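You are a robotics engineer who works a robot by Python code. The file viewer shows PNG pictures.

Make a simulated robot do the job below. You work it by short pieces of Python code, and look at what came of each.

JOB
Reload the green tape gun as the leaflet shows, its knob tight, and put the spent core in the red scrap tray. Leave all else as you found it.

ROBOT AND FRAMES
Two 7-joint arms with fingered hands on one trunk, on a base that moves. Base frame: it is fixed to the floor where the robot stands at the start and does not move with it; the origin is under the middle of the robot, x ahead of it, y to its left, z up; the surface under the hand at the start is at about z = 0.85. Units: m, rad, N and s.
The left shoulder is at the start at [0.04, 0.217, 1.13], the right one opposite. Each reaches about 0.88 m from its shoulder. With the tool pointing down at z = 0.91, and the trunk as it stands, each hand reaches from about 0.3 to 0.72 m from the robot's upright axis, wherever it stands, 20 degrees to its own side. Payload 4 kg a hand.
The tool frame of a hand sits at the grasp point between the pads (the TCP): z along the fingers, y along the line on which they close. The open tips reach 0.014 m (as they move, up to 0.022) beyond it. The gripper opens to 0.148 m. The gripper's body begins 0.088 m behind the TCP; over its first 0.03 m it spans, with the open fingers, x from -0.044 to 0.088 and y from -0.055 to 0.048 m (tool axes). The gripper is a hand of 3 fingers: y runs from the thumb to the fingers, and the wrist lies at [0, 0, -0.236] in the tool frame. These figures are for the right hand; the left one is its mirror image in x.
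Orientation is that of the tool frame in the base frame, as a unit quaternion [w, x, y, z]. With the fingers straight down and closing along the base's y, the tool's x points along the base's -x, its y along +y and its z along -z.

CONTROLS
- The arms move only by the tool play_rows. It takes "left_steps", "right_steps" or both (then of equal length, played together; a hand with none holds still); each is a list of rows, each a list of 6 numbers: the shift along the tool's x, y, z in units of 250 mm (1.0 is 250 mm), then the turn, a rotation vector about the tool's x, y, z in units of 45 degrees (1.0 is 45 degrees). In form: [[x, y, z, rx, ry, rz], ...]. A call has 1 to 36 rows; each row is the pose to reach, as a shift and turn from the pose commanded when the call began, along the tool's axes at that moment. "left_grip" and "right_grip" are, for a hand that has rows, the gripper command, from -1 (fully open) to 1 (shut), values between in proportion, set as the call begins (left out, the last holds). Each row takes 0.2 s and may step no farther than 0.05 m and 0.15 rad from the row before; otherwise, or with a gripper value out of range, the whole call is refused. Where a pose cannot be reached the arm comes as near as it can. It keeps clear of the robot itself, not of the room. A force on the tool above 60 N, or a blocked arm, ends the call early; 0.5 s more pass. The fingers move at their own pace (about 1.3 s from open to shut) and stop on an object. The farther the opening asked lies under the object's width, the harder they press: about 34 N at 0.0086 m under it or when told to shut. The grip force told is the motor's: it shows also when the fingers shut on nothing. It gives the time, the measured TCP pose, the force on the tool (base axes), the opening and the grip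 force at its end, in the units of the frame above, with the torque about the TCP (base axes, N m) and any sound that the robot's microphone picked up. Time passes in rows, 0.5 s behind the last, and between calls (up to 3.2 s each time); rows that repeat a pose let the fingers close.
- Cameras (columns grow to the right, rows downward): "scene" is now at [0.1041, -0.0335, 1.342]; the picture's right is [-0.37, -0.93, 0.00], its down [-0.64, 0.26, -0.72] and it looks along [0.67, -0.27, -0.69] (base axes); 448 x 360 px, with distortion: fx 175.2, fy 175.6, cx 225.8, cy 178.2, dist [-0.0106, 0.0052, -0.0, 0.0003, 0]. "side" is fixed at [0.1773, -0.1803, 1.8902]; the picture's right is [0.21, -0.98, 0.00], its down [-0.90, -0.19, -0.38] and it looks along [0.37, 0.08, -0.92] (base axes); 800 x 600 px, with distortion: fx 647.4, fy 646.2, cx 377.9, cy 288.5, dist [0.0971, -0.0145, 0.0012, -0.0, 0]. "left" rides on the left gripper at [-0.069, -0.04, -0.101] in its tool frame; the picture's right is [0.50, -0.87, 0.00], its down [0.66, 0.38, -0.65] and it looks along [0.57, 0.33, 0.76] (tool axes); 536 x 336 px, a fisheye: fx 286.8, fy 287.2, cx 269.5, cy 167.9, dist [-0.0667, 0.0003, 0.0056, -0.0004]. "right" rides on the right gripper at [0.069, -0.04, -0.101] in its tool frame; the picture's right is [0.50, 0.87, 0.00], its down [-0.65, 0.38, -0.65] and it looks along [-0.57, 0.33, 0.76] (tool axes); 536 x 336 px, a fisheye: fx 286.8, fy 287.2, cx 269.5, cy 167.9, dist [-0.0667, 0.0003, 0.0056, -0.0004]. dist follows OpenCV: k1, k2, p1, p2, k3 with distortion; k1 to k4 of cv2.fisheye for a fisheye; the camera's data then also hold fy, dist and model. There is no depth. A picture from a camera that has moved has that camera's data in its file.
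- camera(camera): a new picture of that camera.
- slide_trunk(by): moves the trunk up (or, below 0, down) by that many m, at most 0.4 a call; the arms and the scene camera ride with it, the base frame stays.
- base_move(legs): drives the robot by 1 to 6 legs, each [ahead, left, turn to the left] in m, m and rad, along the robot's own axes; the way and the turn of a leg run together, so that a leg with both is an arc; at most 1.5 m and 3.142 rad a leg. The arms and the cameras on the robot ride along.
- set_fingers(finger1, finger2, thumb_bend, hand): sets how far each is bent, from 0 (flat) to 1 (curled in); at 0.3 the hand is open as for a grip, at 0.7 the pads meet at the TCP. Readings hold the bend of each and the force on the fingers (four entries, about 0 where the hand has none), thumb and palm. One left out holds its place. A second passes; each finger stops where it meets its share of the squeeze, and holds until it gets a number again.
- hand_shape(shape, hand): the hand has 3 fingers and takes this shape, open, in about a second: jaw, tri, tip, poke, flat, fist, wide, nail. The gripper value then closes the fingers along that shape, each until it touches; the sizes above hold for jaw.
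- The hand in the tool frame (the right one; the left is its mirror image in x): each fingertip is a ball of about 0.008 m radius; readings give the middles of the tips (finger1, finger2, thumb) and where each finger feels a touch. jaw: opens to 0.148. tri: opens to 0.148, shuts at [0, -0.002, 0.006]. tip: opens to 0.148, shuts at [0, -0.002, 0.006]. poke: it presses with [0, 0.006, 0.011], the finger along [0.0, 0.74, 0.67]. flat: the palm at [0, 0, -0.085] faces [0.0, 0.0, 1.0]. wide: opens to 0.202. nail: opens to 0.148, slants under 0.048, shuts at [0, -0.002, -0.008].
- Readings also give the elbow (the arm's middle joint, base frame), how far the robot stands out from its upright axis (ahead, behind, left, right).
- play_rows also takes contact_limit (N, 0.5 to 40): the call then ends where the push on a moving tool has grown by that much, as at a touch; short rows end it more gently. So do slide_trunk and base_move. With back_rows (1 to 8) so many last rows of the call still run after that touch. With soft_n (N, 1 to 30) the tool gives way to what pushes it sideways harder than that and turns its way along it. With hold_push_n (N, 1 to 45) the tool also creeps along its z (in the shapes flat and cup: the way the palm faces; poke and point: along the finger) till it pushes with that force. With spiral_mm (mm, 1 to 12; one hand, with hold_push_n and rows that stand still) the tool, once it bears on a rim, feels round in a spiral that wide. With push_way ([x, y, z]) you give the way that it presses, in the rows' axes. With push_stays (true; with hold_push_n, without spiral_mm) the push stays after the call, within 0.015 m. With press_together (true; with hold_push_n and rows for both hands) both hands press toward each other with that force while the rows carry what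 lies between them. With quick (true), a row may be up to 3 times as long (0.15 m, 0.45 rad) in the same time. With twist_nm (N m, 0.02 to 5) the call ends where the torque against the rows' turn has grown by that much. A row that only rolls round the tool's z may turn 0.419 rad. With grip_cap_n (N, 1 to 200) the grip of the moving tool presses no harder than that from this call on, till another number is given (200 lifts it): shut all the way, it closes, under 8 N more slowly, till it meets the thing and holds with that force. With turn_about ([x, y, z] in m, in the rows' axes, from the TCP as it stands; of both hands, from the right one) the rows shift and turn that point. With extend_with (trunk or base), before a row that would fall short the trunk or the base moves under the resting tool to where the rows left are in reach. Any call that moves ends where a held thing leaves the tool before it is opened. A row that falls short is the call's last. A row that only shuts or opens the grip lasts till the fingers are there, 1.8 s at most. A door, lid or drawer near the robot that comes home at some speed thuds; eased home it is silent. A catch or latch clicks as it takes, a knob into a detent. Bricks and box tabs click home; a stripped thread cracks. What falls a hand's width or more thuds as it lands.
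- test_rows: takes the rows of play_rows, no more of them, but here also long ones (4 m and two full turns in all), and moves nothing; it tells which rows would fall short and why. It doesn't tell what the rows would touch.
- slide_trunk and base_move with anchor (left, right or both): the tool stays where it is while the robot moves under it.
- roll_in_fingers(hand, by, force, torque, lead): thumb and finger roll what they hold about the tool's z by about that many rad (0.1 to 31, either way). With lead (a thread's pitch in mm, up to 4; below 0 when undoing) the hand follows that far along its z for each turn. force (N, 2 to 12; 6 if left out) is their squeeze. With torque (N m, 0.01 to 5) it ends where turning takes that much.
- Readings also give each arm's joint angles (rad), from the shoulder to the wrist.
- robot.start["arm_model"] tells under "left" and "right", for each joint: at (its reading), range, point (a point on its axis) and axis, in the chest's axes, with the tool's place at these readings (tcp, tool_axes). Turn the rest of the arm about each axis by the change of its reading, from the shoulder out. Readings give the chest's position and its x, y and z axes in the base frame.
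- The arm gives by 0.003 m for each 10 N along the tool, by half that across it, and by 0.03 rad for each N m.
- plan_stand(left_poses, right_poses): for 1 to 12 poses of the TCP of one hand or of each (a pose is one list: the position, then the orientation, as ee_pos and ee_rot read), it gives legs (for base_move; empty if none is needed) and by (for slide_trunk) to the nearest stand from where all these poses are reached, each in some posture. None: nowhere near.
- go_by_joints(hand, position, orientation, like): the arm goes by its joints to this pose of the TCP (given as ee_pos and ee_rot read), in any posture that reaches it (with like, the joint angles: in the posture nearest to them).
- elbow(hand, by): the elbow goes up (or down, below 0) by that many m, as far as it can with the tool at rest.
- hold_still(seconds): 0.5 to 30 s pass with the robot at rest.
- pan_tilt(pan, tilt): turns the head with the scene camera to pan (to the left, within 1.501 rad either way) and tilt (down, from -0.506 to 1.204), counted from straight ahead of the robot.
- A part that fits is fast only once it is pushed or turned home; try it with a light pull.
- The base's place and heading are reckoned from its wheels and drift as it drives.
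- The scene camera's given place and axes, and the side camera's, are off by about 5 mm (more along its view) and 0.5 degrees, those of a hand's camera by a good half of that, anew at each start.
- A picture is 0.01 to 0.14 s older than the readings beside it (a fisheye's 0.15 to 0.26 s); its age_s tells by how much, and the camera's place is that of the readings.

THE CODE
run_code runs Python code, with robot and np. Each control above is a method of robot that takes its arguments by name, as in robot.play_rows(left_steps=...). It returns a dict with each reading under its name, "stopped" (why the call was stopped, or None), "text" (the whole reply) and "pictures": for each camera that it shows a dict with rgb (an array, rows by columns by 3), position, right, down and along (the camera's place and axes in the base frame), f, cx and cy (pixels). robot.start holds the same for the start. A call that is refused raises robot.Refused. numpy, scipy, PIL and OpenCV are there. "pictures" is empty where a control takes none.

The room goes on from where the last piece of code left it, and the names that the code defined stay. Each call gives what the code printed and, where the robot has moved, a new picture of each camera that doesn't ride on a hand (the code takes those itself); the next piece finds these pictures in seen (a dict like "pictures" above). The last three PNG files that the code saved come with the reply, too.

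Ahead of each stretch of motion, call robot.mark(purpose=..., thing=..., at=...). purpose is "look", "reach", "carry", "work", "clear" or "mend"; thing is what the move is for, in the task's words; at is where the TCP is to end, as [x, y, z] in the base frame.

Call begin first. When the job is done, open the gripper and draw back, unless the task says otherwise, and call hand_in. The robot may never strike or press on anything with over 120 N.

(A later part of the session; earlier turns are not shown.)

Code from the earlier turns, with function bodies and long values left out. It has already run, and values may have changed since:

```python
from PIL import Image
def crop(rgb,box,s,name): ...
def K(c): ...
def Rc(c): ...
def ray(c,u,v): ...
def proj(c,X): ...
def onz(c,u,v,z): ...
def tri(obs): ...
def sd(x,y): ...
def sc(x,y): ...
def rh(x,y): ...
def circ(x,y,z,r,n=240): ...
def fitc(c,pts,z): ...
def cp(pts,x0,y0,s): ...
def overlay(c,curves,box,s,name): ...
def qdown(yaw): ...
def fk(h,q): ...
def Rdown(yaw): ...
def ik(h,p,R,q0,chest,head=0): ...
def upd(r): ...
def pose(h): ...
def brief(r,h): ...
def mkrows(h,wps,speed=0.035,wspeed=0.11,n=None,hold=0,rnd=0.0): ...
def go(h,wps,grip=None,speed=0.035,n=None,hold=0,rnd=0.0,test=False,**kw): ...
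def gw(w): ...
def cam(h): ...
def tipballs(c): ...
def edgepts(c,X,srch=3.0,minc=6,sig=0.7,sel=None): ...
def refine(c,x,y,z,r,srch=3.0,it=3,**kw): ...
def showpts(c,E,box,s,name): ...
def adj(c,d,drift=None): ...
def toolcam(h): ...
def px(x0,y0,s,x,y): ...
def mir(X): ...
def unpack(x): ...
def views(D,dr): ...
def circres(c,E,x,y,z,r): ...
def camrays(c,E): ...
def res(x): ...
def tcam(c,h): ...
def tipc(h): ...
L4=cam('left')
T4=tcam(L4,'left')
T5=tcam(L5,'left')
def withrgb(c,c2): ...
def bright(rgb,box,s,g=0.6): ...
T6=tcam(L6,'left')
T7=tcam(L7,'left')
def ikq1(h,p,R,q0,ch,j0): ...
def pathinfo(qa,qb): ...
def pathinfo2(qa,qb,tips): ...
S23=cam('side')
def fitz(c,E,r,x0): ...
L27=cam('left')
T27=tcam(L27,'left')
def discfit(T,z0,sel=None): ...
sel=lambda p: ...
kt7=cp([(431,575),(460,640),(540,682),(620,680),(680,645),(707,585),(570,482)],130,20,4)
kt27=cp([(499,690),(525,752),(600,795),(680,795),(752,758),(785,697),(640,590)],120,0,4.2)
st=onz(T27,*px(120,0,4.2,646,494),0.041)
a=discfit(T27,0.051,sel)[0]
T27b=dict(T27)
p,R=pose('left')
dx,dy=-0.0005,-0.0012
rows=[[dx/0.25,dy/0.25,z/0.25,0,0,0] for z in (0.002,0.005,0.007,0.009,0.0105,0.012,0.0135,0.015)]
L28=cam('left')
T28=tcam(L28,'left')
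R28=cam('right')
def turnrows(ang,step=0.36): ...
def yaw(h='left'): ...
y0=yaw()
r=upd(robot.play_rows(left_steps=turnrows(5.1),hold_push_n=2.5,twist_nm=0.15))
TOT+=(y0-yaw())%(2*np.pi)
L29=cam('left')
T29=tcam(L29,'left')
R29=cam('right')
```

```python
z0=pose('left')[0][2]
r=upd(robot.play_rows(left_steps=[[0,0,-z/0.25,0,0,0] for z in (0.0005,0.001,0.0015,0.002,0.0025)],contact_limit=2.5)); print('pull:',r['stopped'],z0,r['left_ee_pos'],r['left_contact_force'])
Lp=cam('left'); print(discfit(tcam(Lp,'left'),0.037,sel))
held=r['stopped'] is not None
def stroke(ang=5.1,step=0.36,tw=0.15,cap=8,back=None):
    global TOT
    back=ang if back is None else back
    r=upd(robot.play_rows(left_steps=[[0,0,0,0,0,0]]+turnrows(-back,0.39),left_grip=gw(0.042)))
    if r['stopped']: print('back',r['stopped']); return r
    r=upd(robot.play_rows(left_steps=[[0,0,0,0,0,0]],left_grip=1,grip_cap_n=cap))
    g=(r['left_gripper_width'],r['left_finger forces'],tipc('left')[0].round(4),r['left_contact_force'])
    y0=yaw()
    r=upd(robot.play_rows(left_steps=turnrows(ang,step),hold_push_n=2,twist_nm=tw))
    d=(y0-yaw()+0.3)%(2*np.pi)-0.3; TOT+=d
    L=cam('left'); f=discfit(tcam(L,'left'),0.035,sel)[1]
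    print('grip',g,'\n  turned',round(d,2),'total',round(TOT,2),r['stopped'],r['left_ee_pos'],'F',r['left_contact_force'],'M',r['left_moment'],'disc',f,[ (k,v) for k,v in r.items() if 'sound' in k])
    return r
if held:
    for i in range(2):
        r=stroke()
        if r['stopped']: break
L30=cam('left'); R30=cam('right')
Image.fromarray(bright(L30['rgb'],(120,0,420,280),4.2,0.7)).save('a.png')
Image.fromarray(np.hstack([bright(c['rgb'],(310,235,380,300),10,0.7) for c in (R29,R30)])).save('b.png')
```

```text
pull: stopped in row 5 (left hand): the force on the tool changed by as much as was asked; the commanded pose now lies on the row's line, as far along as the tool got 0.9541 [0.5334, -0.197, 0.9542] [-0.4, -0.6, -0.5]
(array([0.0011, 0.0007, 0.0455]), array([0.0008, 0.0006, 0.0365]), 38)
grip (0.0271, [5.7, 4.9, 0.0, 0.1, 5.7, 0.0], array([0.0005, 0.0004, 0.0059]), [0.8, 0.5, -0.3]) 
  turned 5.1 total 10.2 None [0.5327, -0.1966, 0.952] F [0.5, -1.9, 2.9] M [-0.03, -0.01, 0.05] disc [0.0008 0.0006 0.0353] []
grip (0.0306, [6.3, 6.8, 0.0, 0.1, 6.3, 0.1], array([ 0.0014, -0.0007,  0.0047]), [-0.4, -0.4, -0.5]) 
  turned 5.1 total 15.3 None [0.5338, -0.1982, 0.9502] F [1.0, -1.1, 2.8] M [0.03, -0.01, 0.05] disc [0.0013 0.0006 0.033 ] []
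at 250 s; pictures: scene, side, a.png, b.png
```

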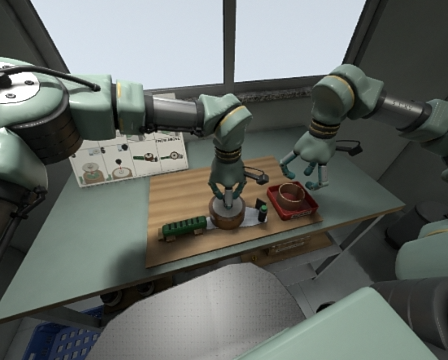

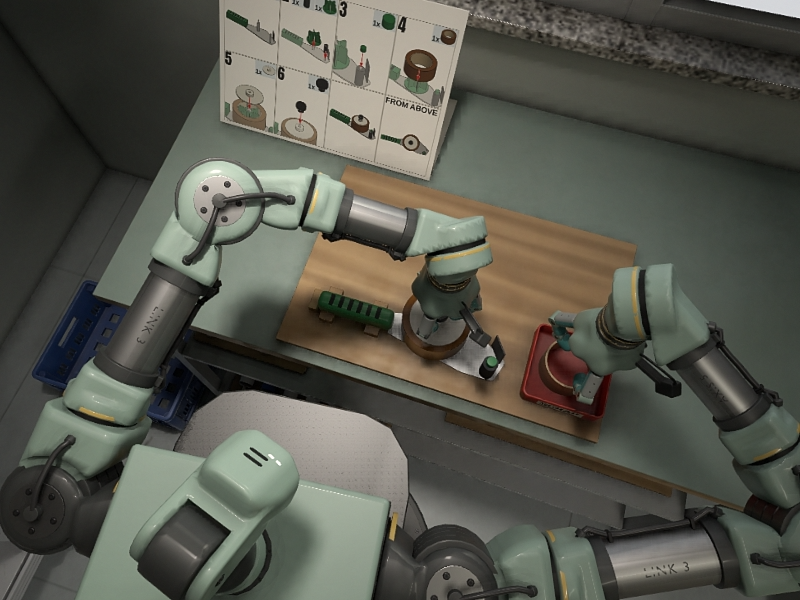

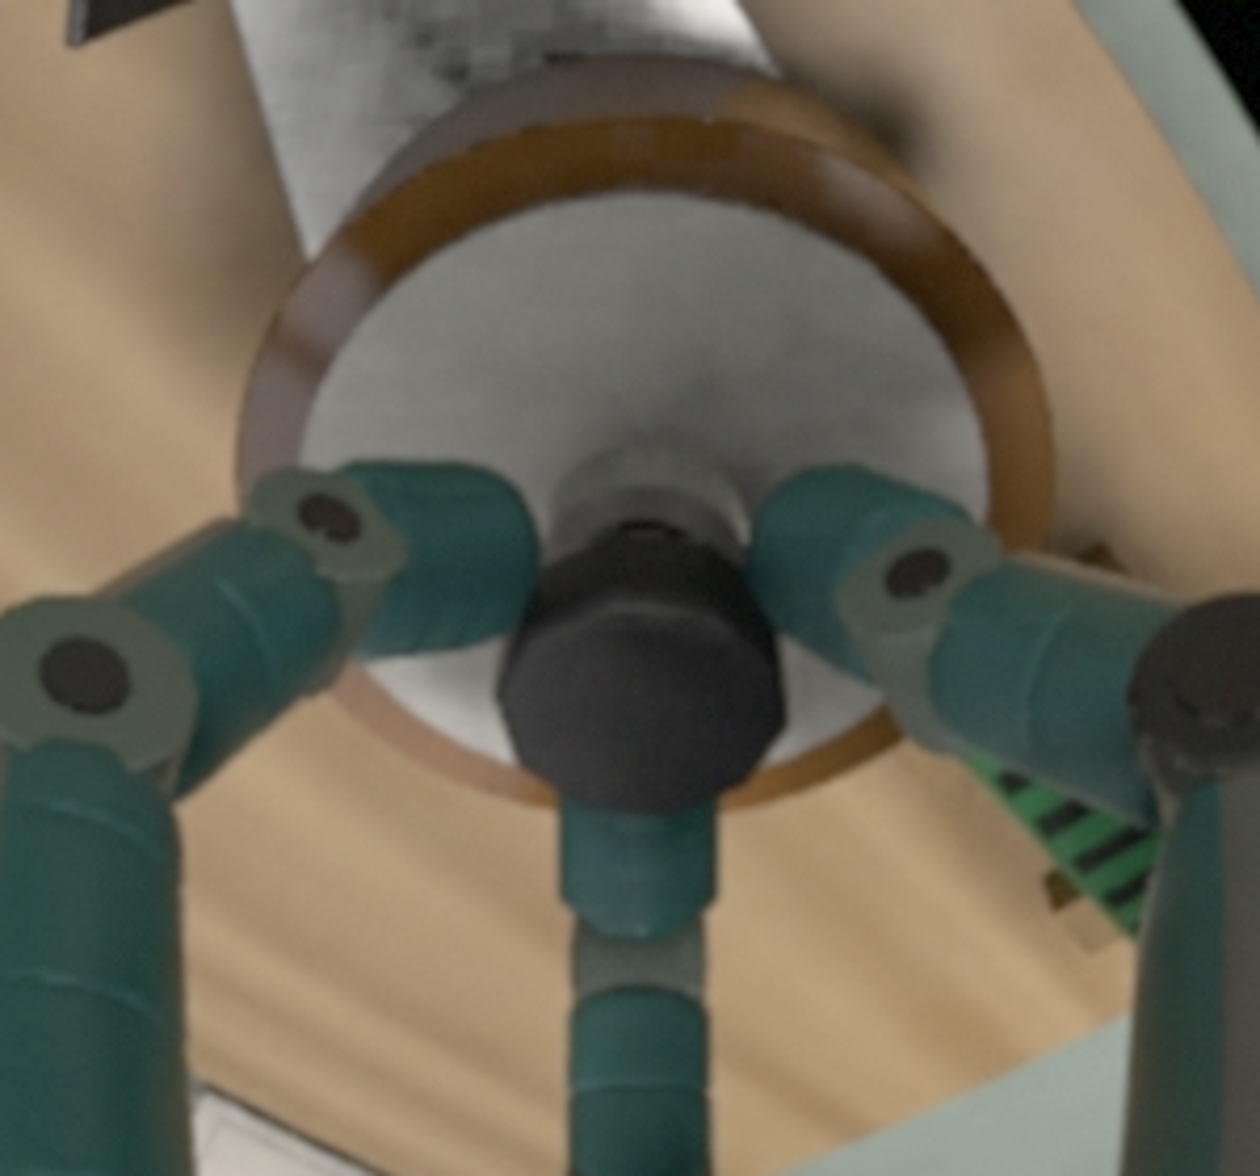

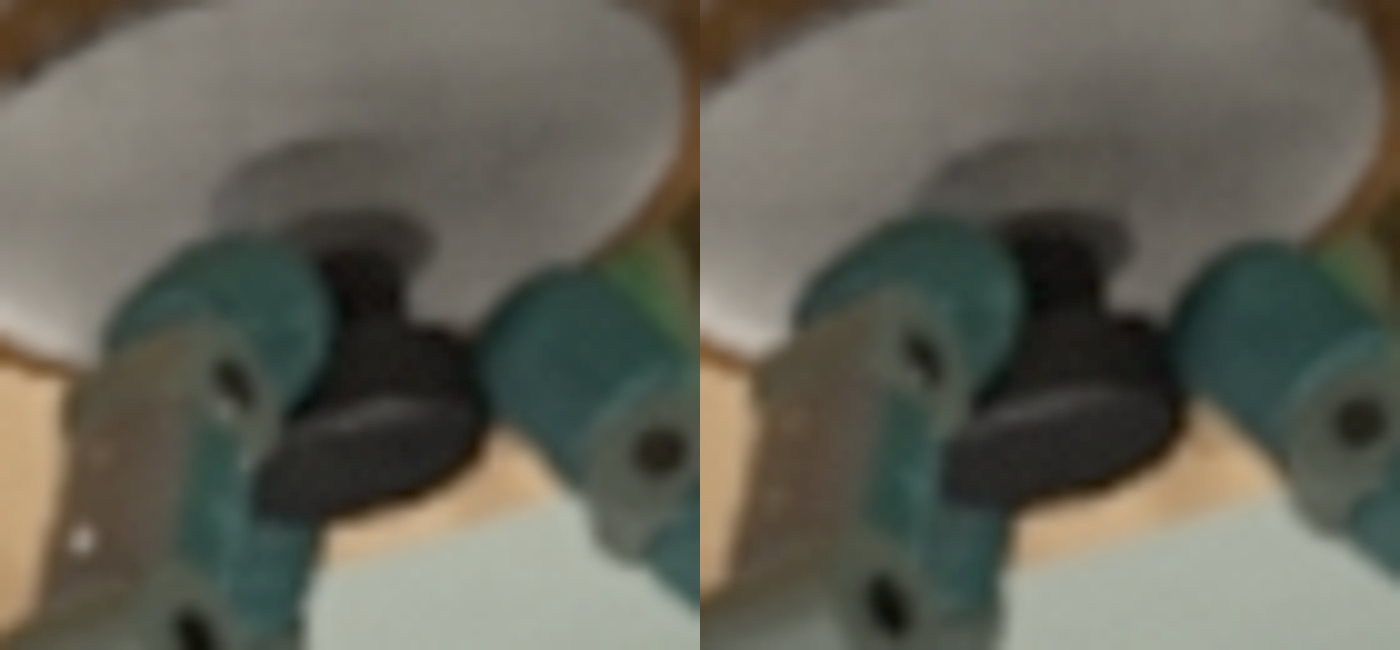

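```python
def stroke(ang=5.1,step=0.25,tw=0.15,cap=8,back=5.1,up=0.0008):
    global TOT
    rows=[[0,0,0,0,0,0],[0,0,-up/0.25,0,0,0]]+[[0,0,-up/0.25,0,0,x[5]] for x in turnrows(-back,0.39)]
    r=upd(robot.play_rows(left_steps=rows,left_grip=gw(0.042)))
    if r['stopped']: print('back',r['stopped']); return r
    r=upd(robot.play_rows(left_steps=[[0,0,0,0,0,0]],left_grip=1,grip_cap_n=cap))
    g=(r['left_gripper_width'],r['left_finger forces'],tipc('left')[0].round(4),r['left_contact_force'],r['left_ee_pos'])
    y0=yaw()
    r=upd(robot.play_rows(left_steps=turnrows(ang,step),hold_push_n=1.5,twist_nm=tw))
    d=(y0-yaw()+0.3)%(2*np.pi)-0.3; TOT+=d
    L=cam('left'); f=discfit(tcam(L,'left'),0.034,sel)[1]
    print('grip',g,'\n  turned',round(d,2),'total',round(TOT,2),r['stopped'],r['left_ee_pos'],'F',r['left_contact_force'],'M',r['left_moment'],'disc',f,[ (k,v) for k,v in r.items() if 'sound' in k])
    return r
robot.mark(purpose='work',thing='knob (screw on)',at=[0.5337,-0.1974,0.950])
for i in range(2):
    r=stroke(step=0.3 if i==0 else 0.22,up=0.0012 if i==0 else 0.0004)
    if r['stopped']: break
L31=cam('left'); R31=cam('right')
Image.fromarray(bright(L31['rgb'],(120,0,420,280),4.2,0.7)).save('a.png')
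Image.fromarray(np.hstack([bright(c['rgb'],(310,235,380,300),10,0.7) for c in (R30,R31)])).save('b.png')
```

```text
grip (0.0293, [7.0, 7.3, 0.0, 0.1, 5.8, 0.1], array([-0.0005,  0.0004,  0.0057]), [1.1, 0.0, 0.0], [0.5336, -0.1982, 0.9508]) 
  turned 5.1 total 20.4 None [0.5344, -0.1965, 0.9477] F [-0.8, -1.3, 0.7] M [0.01, -0.03, 0.03] disc [0.001  0.0008 0.0297] []
grip (0.0261, [5.3, 5.3, 0.0, 0.0, 5.7, 0.0], array([-0.0007,  0.0001,  0.0054]), [-1.2, 0.5, -1.3], [0.5349, -0.1965, 0.946]) 
  turned 5.1 total 25.5 None [0.5344, -0.1984, 0.9399] F [-3.5, -0.4, 1.5] M [-0.04, -0.02, 0.12] disc [ 0.001  -0.0005  0.0224] []
at 274 s; pictures: scene, side, a.png, b.png
```

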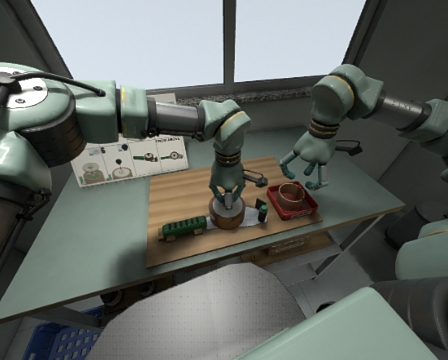

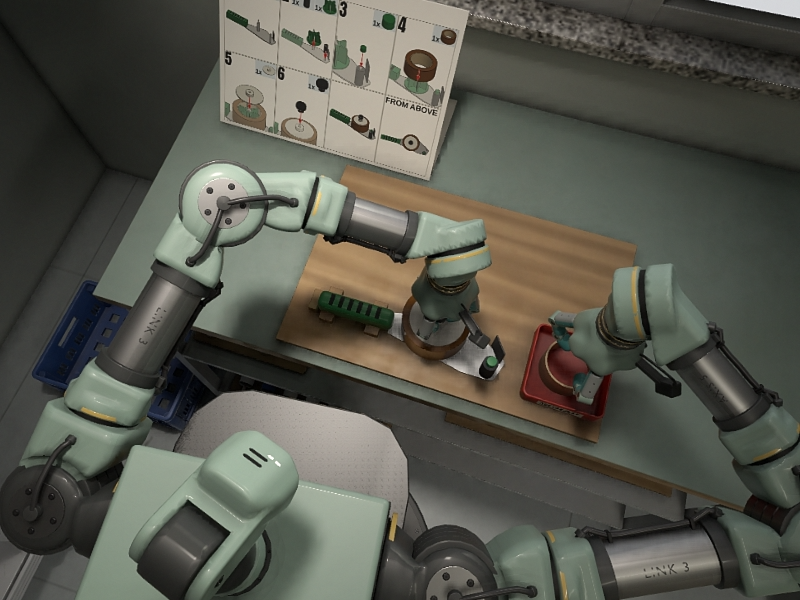

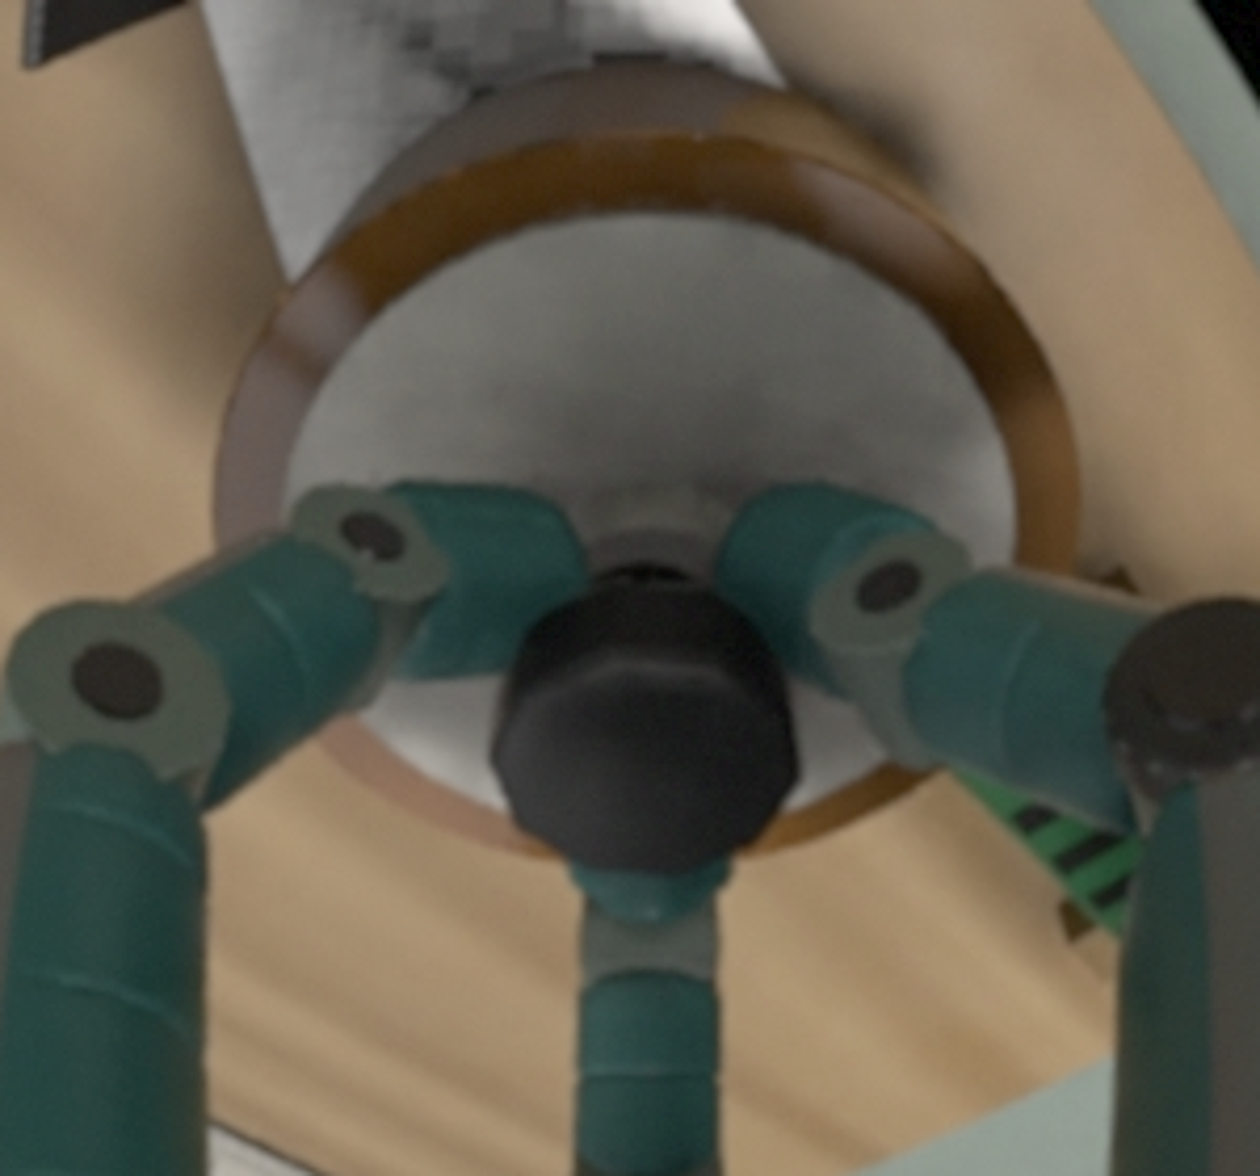

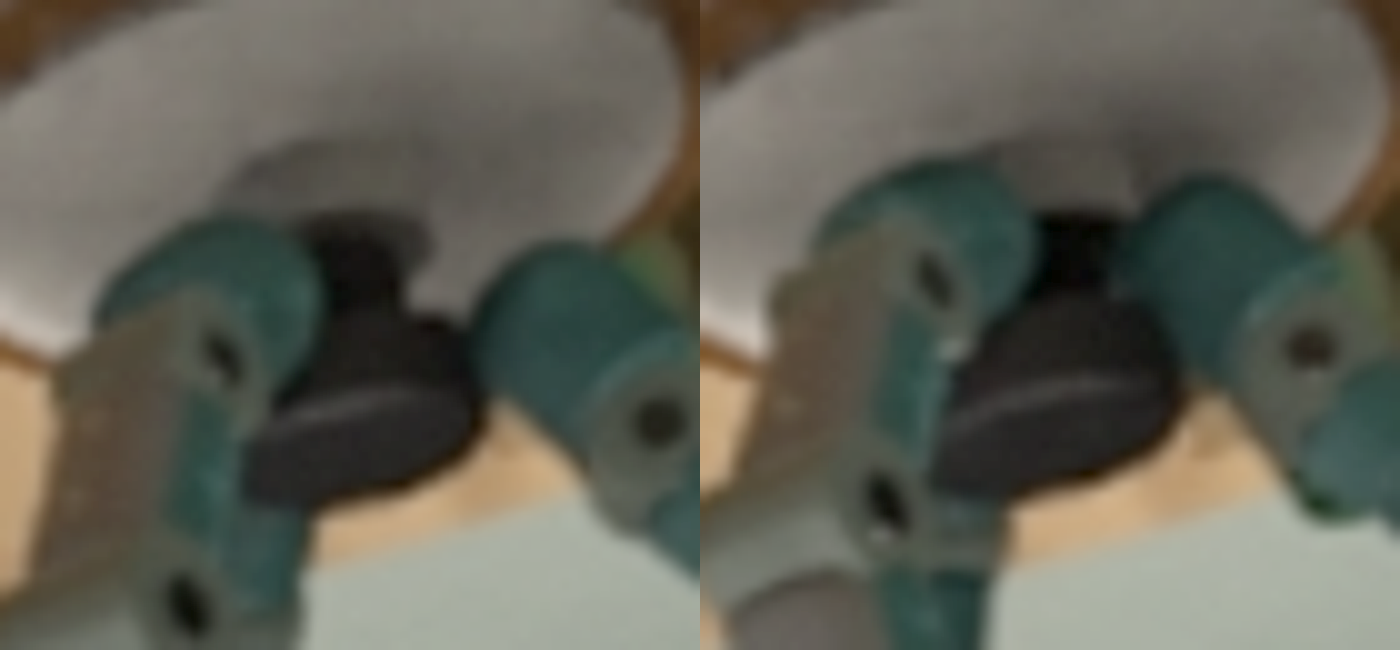

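```python
robot.mark(purpose='work',thing='knob (tighten)',at=[0.534,-0.1975,0.950])
sh=[0.0004/0.25,-0.0006/0.25,-0.0100/0.25]
rows=[[0,0,0,0,0,0]]*2+[[sh[0],sh[1],sh[2]*0.5,0,0,0],sh+[0,0,0]]+[sh+[0,0,x[5]] for x in turnrows(-4.2,0.39)]
r=upd(robot.play_rows(left_steps=rows,left_grip=gw(0.044))); print(r['stopped'],r['left_ee_pos'])
L32=cam('left'); R32=cam('right'); T32=tcam(L32,'left'); print(discfit(T32,0.033,sel))
r=upd(robot.play_rows(left_steps=[[0,0,0,0,0,0]],left_grip=1,grip_cap_n=22)); brief(r,'left'); print(r.get('left_touch'))
L33=cam('left')
Image.fromarray(np.hstack([bright(c['rgb'],(190,60,350,220),4.2,0.7) for c in (L4,L33)])).save('a.png')
Image.fromarray(np.hstack([bright(c['rgb'],(310,235,380,300),10,0.7) for c in (R31,R32)])).save('b.png')
```

```text
None [0.5335, -0.1957, 0.9475]
(array([0.0017, 0.0024, 0.046 ]), array([0.0005, 0.0017, 0.0309]), 35)
t 281.3 stopped: None
   ee_pos [0.5326, -0.1956, 0.9457]
   ee_rot [0.005, 0.91, -0.414, -0.003]
   contact_force [-2.0, 0.6, -1.4]
   moment [-0.22, 0.14, 0.03]
   gripper_width 0.0226
   finger_force 21.5
   finger forces [15.1, 15.5, 0.0, 0.1, 14.2, 0.0]
   fingertips [[-0.0121, 0.0058, 0.0032], [0.0135, 0.007, 0.0033], [0.0002, -0.0133, 0.0039]]
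   joint angles [1.979, -0.208, -1.895, 1.459, -1.518, 1.463, 1.813]
   left joints allow a turn about the tool's z of [4.712, -1.222]
   robot x, y, heading [0.1246, -0.0382, 0.002]
   chest position [0.127, -0.0428, 1.1295]
[[-0.0111, 0.0076, 0.0099], [0.0111, 0.0091, 0.0114], [0.0003, -0.0138, -0.0017]]
at 281 s; pictures: scene, side, a.png, b.png
```

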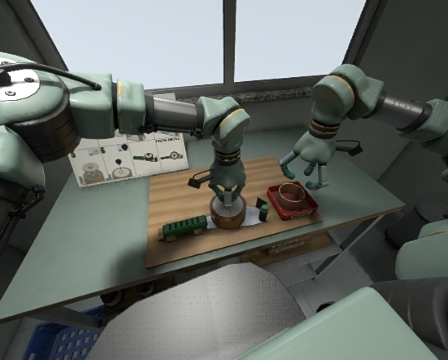

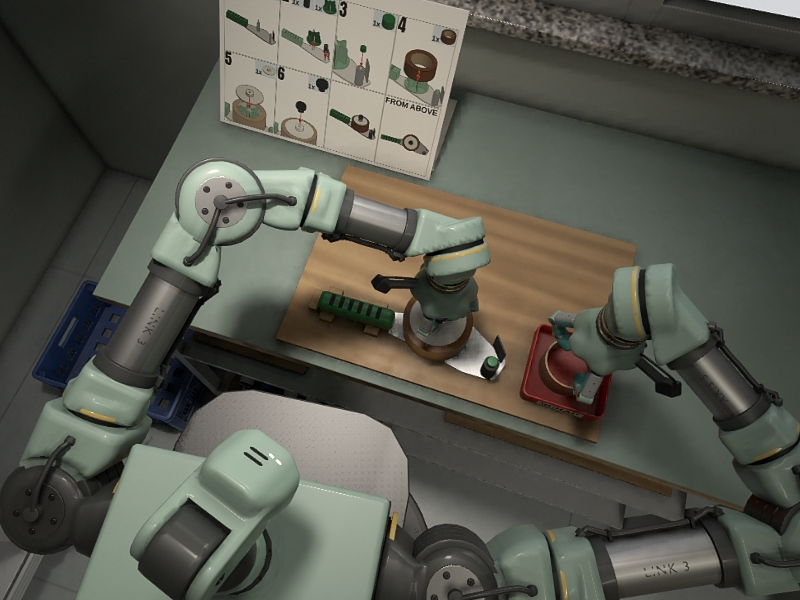

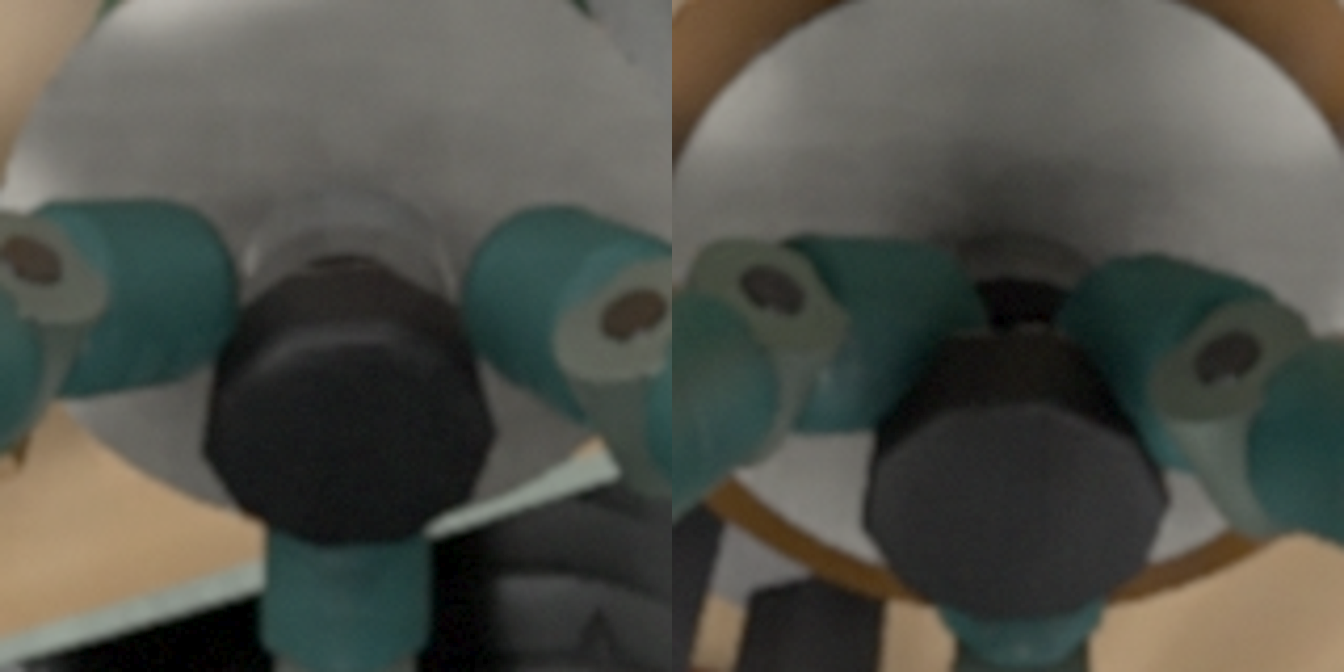

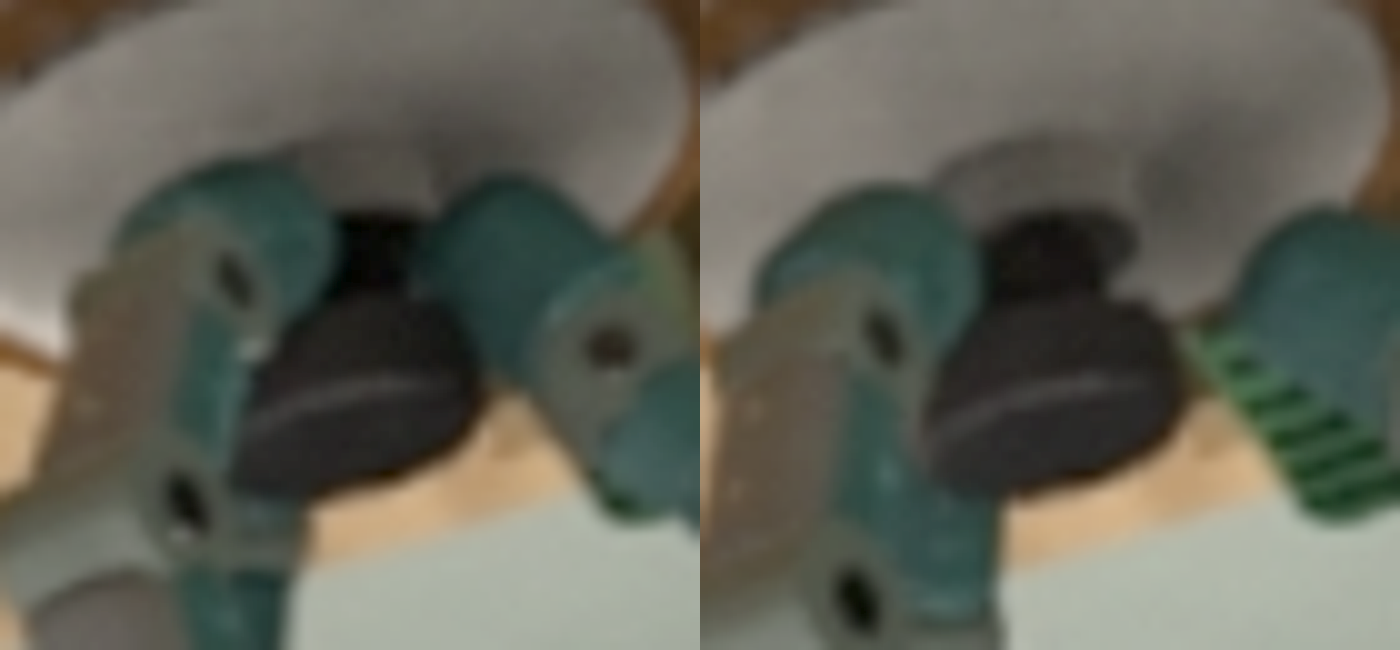

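```python
L33=cam('left'); R33=cam('right'); T33=tcam(L33,'left'); print(discfit(T33,0.026,sel))
Image.fromarray(np.hstack([bright(c['rgb'],(280,150,410,300),5,0.7) for c in (R32,R33)])).save('a.png')
Image.fromarray(np.hstack([bright(c['rgb'],(100,0,440,260),2.2,0.7) for c in (L32,L33)])).save('b.png')
Image.fromarray(np.vstack([bright(c['rgb'],(295,275,525,395),5,0.8) for c in (S23,seen['side'])])).save('c.png')
```

```text
(array([0.0024, 0.0025, 0.046 ]), array([0.0012, 0.0019, 0.024 ]), 34)
at 281 s; pictures: a.png, b.png, c.png
```

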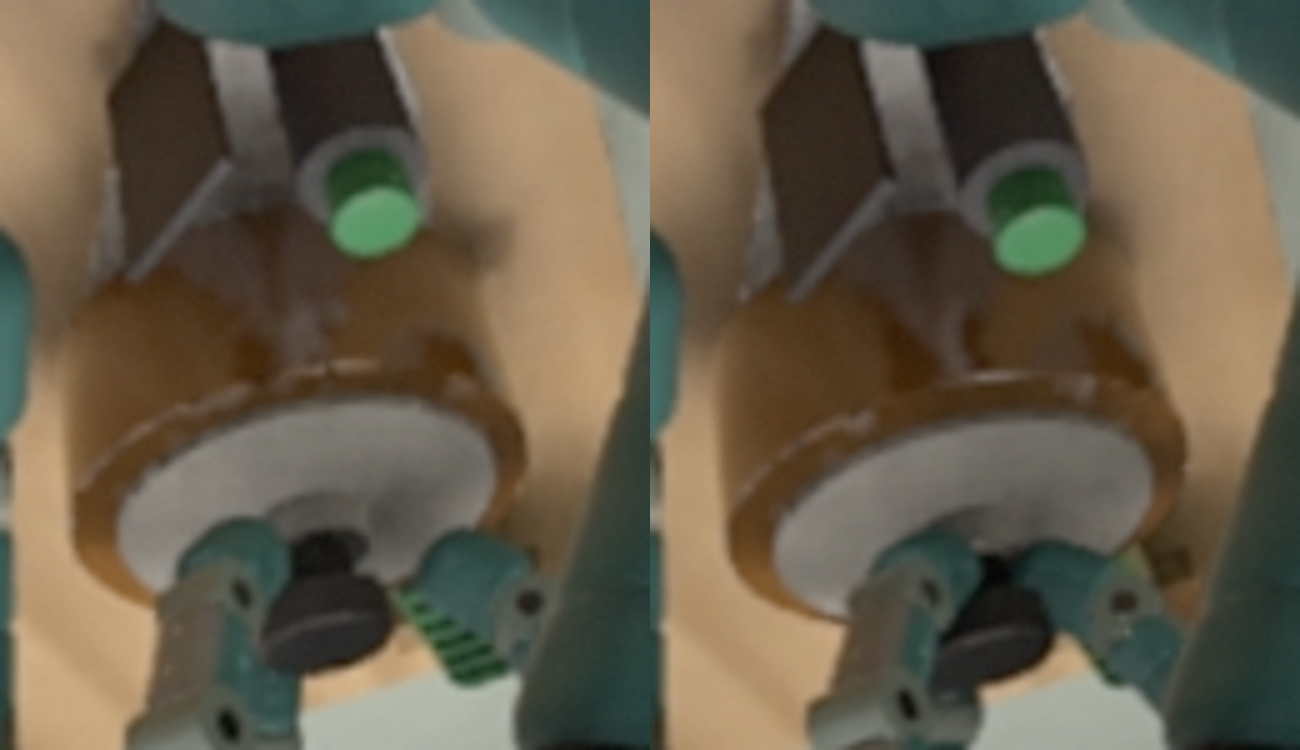

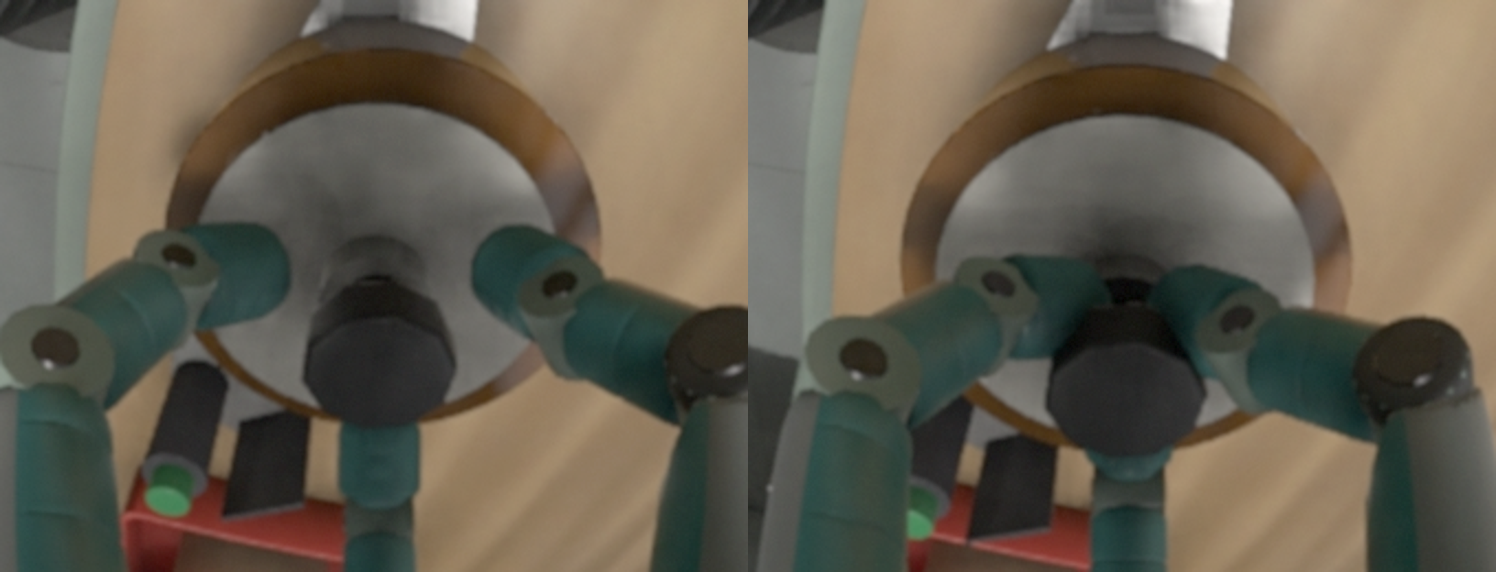

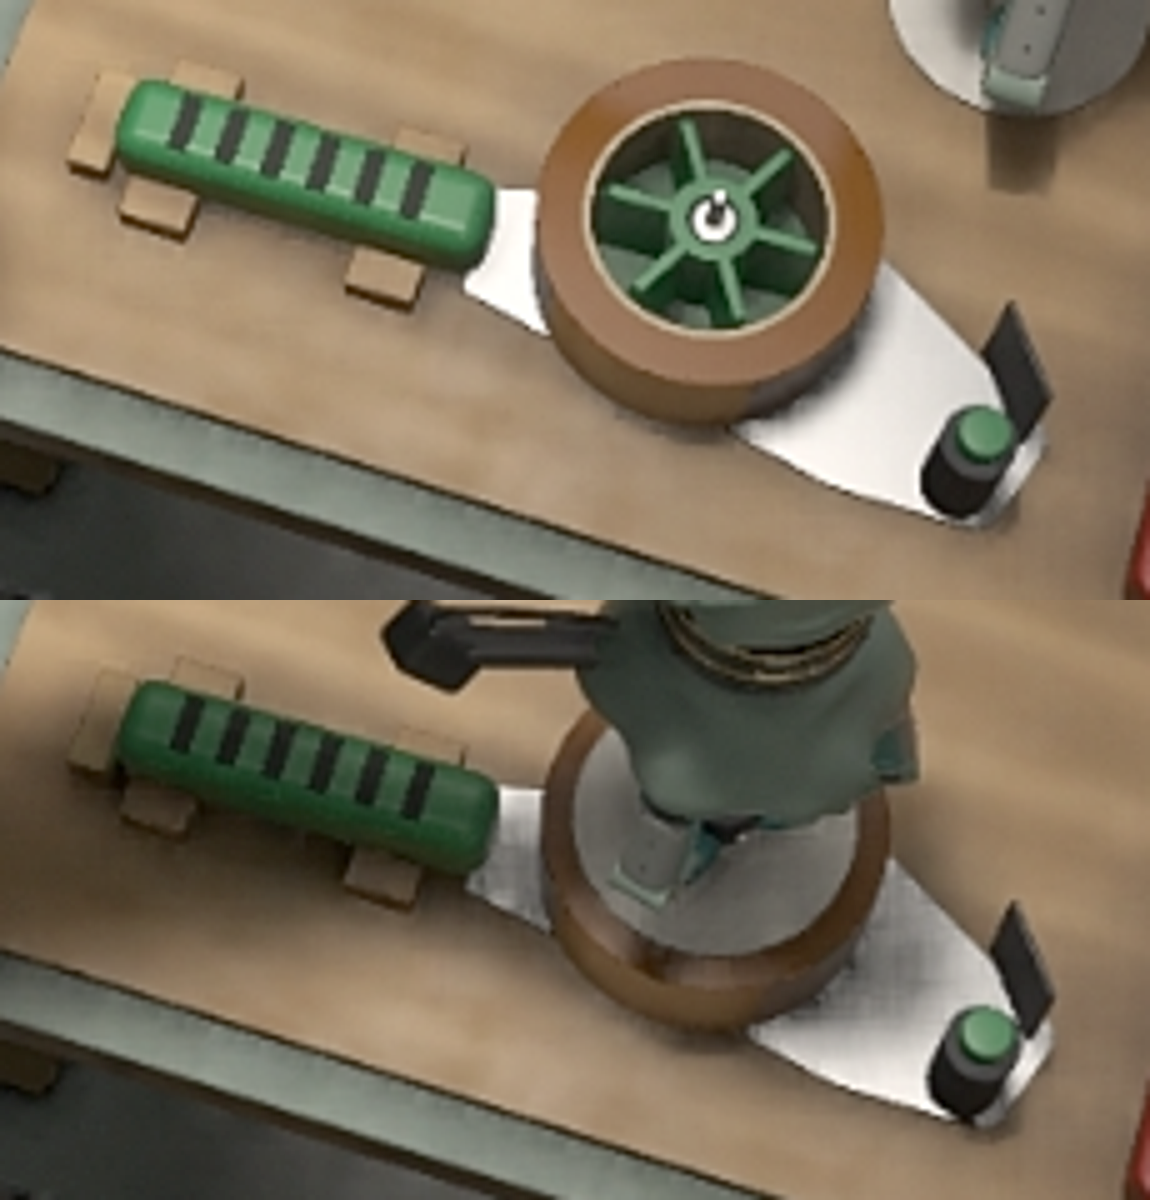

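```python
robot.mark(purpose='mend',thing='tape gun (set back flat) and grip on its knob',at=[0.534,-0.197,0.953])
r=upd(robot.play_rows(left_steps=[[0,0,z/0.25,0,0,0] for z in (0.0015,0.003,0.0045,0.0055)],contact_limit=6)); print(r['stopped'],r['left_ee_pos'],r['left_contact_force'],r['left_moment'])
rows=[[0,0,0,0,0,0]]*3+[[0,0,-z/0.25,0,0,0] for z in (0.004,0.009,0.0115)]
r=upd(robot.play_rows(left_steps=rows,left_grip=gw(0.044))); brief(r,'left')
L34=cam('left'); R34=cam('right'); T34=tcam(L34,'left'); print(discfit(T34,0.035,sel))
Image.fromarray(np.hstack([bright(c['rgb'],(280,150,410,300),5,0.7) for c in (R32,R34)])).save('a.png')
Image.fromarray(bright(L34['rgb'],(120,0,420,280),4.2,0.7)).save('b.png')
```

```text
None [0.5324, -0.197, 0.9414] [-2.5, -1.4, -0.3] [-0.11, 0.22, 0.05]
t 284.9 stopped: None
   ee_pos [0.5341, -0.197, 0.9528]
   ee_rot [0.001, 0.91, -0.414, -0.001]
   contact_force [0.1, -0.2, 0.0]
   moment [0.01, 0.01, 0.0]
   gripper_width 0.045
   finger_force 0.0
   finger forces [0.0, 0.0, 0.1, 0.0, 0.1, 0.0]
   fingertips [[-0.0268, 0.0148, 0.0055], [0.0264, 0.0151, 0.0063], [-0.0004, -0.0307, 0.0062]]
   joint angles [1.993, -0.209, -1.89, 1.449, -1.513, 1.477, 1.799]
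   left joints allow a turn about the tool's z of [4.712, -1.222]
   robot x, y, heading [0.1246, -0.0382, 0.002]
   chest position [0.1269, -0.0426, 1.1296]
(array([0.0019, 0.0025, 0.0455]), array([0.0016, 0.0023, 0.0343]), 35)
at 285 s; pictures: scene, side, a.png, b.png
```

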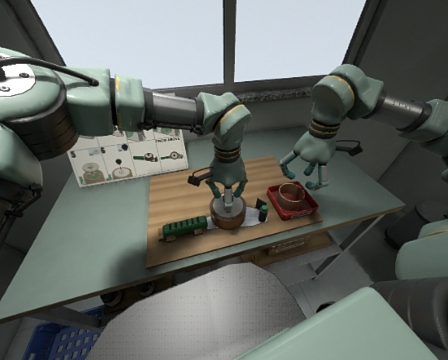

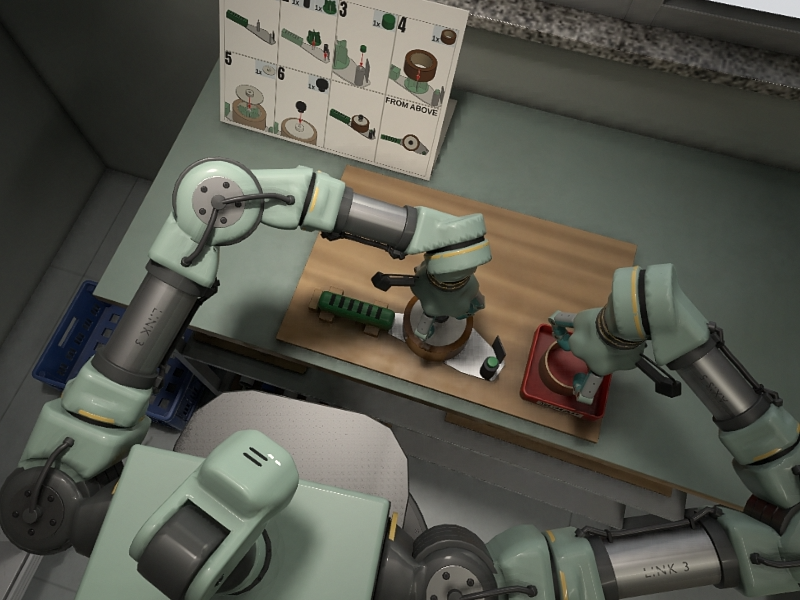

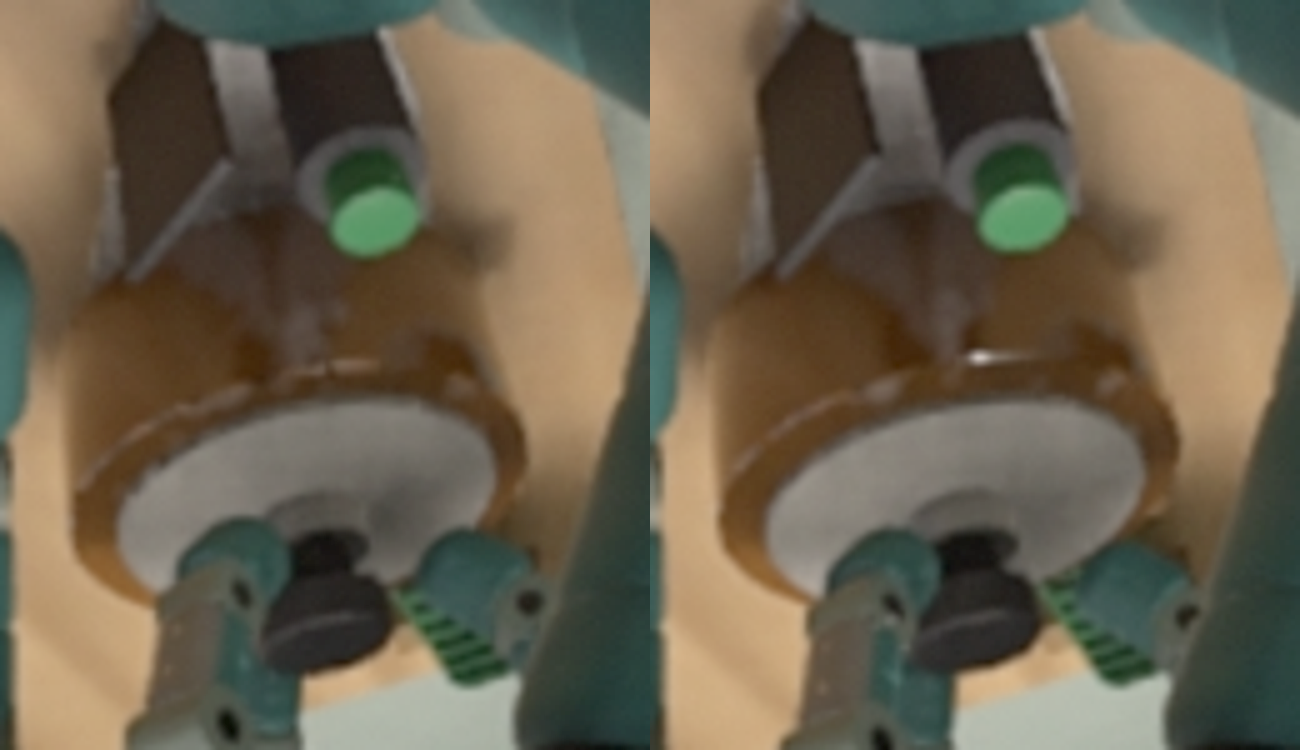

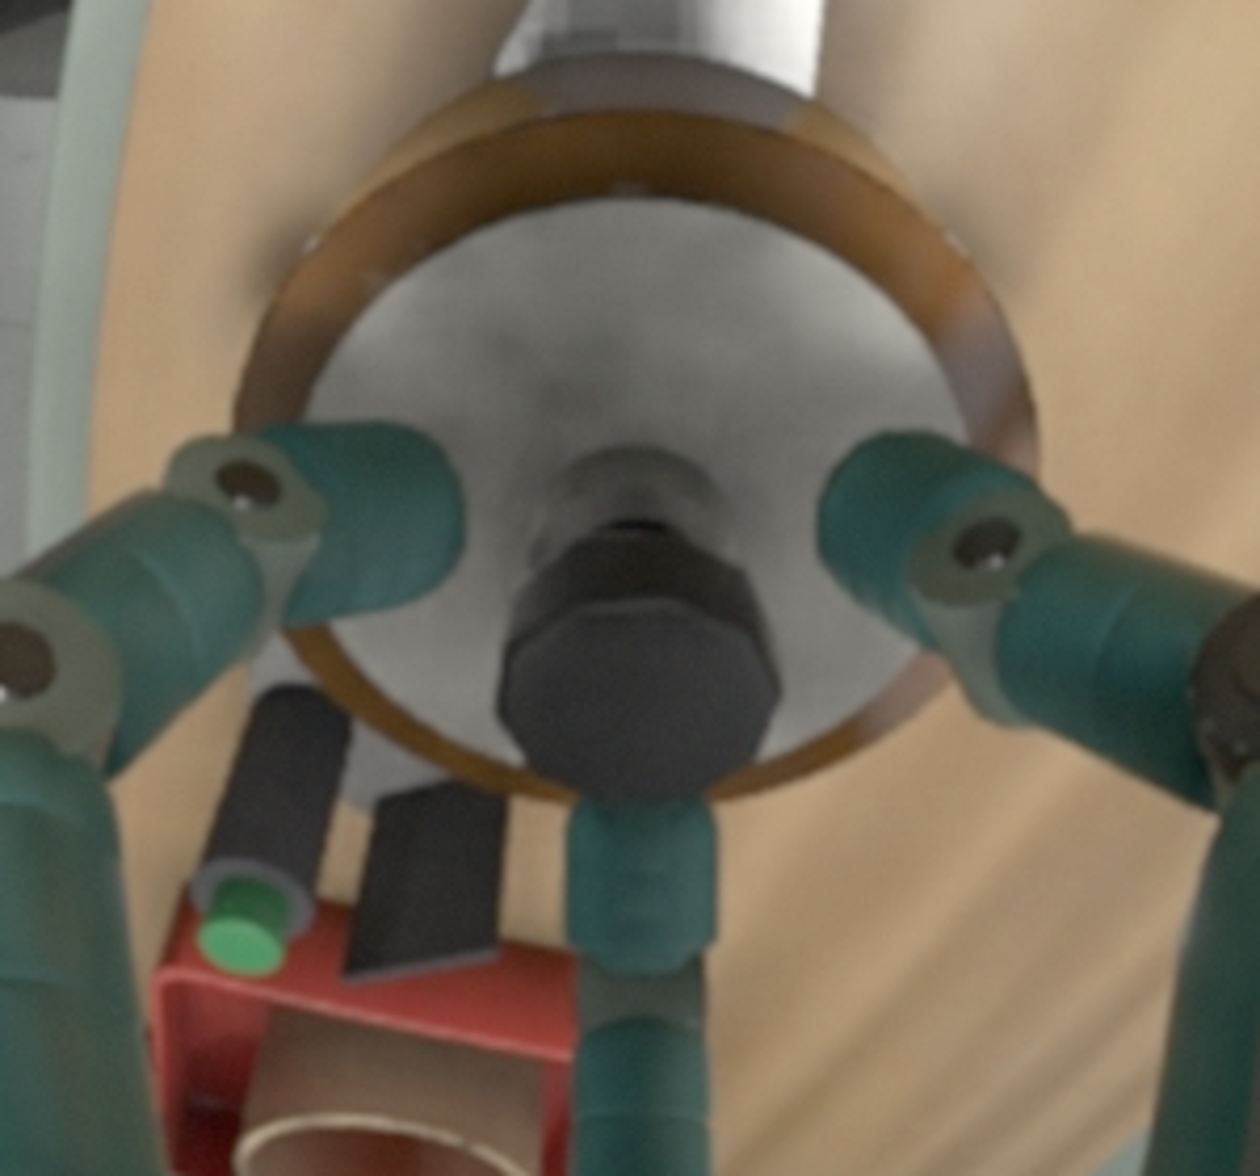

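```python
robot.mark(purpose='work',thing='knob (tighten)',at=[0.534,-0.199,0.953])
sh=[0.0011/0.25,0.0017/0.25,-0.0010/0.25,0,0,0]
r=upd(robot.play_rows(left_steps=[sh]*4,left_grip=1,grip_cap_n=15)); brief(r,'left'); print(r.get('left_touch'),tipc('left'))
L35=cam('left'); T35=tcam(L35,'left'); print(discfit(T35,0.035,sel)); R35=cam('right')
Image.fromarray(np.hstack([bright(c['rgb'],(190,60,350,220),4.2,0.7) for c in (L4,L35)])).save('a.png')
```

```text
t 286.2 stopped: None
   ee_pos [0.5336, -0.1969, 0.9543]
   ee_rot [0.001, 0.91, -0.414, -0.001]
   contact_force [0.3, 0.7, -0.8]
   moment [0.02, -0.02, -0.01]
   gripper_width 0.0272
   finger_force 9.8
   finger forces [8.2, 8.6, 0.1, 0.0, 9.4, 0.1]
   fingertips [[-0.018, 0.0103, 0.0048], [0.0192, 0.0116, 0.0055], [-0.0001, -0.0206, 0.0058]]
   joint angles [1.997, -0.215, -1.888, 1.445, -1.511, 1.482, 1.798]
   left joints allow a turn about the tool's z of [4.712, -1.222]
   robot x, y, heading [0.1246, -0.0382, 0.002]
   chest position [0.127, -0.0425, 1.1296]
[[-0.0136, 0.0083, 0.0057], [0.0142, 0.0083, 0.0067], [-0.0002, -0.015, 0.0064]] (array([0.001 , 0.0006, 0.0054]), np.float64(0.013275088767081902), array([ 0.5337, -0.1981,  0.9489]))
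(array([-0.0005, -0.0005,  0.0446]), array([0.0005, 0.0001, 0.037 ]), 39)
at 286 s; pictures: scene, side, a.png
```

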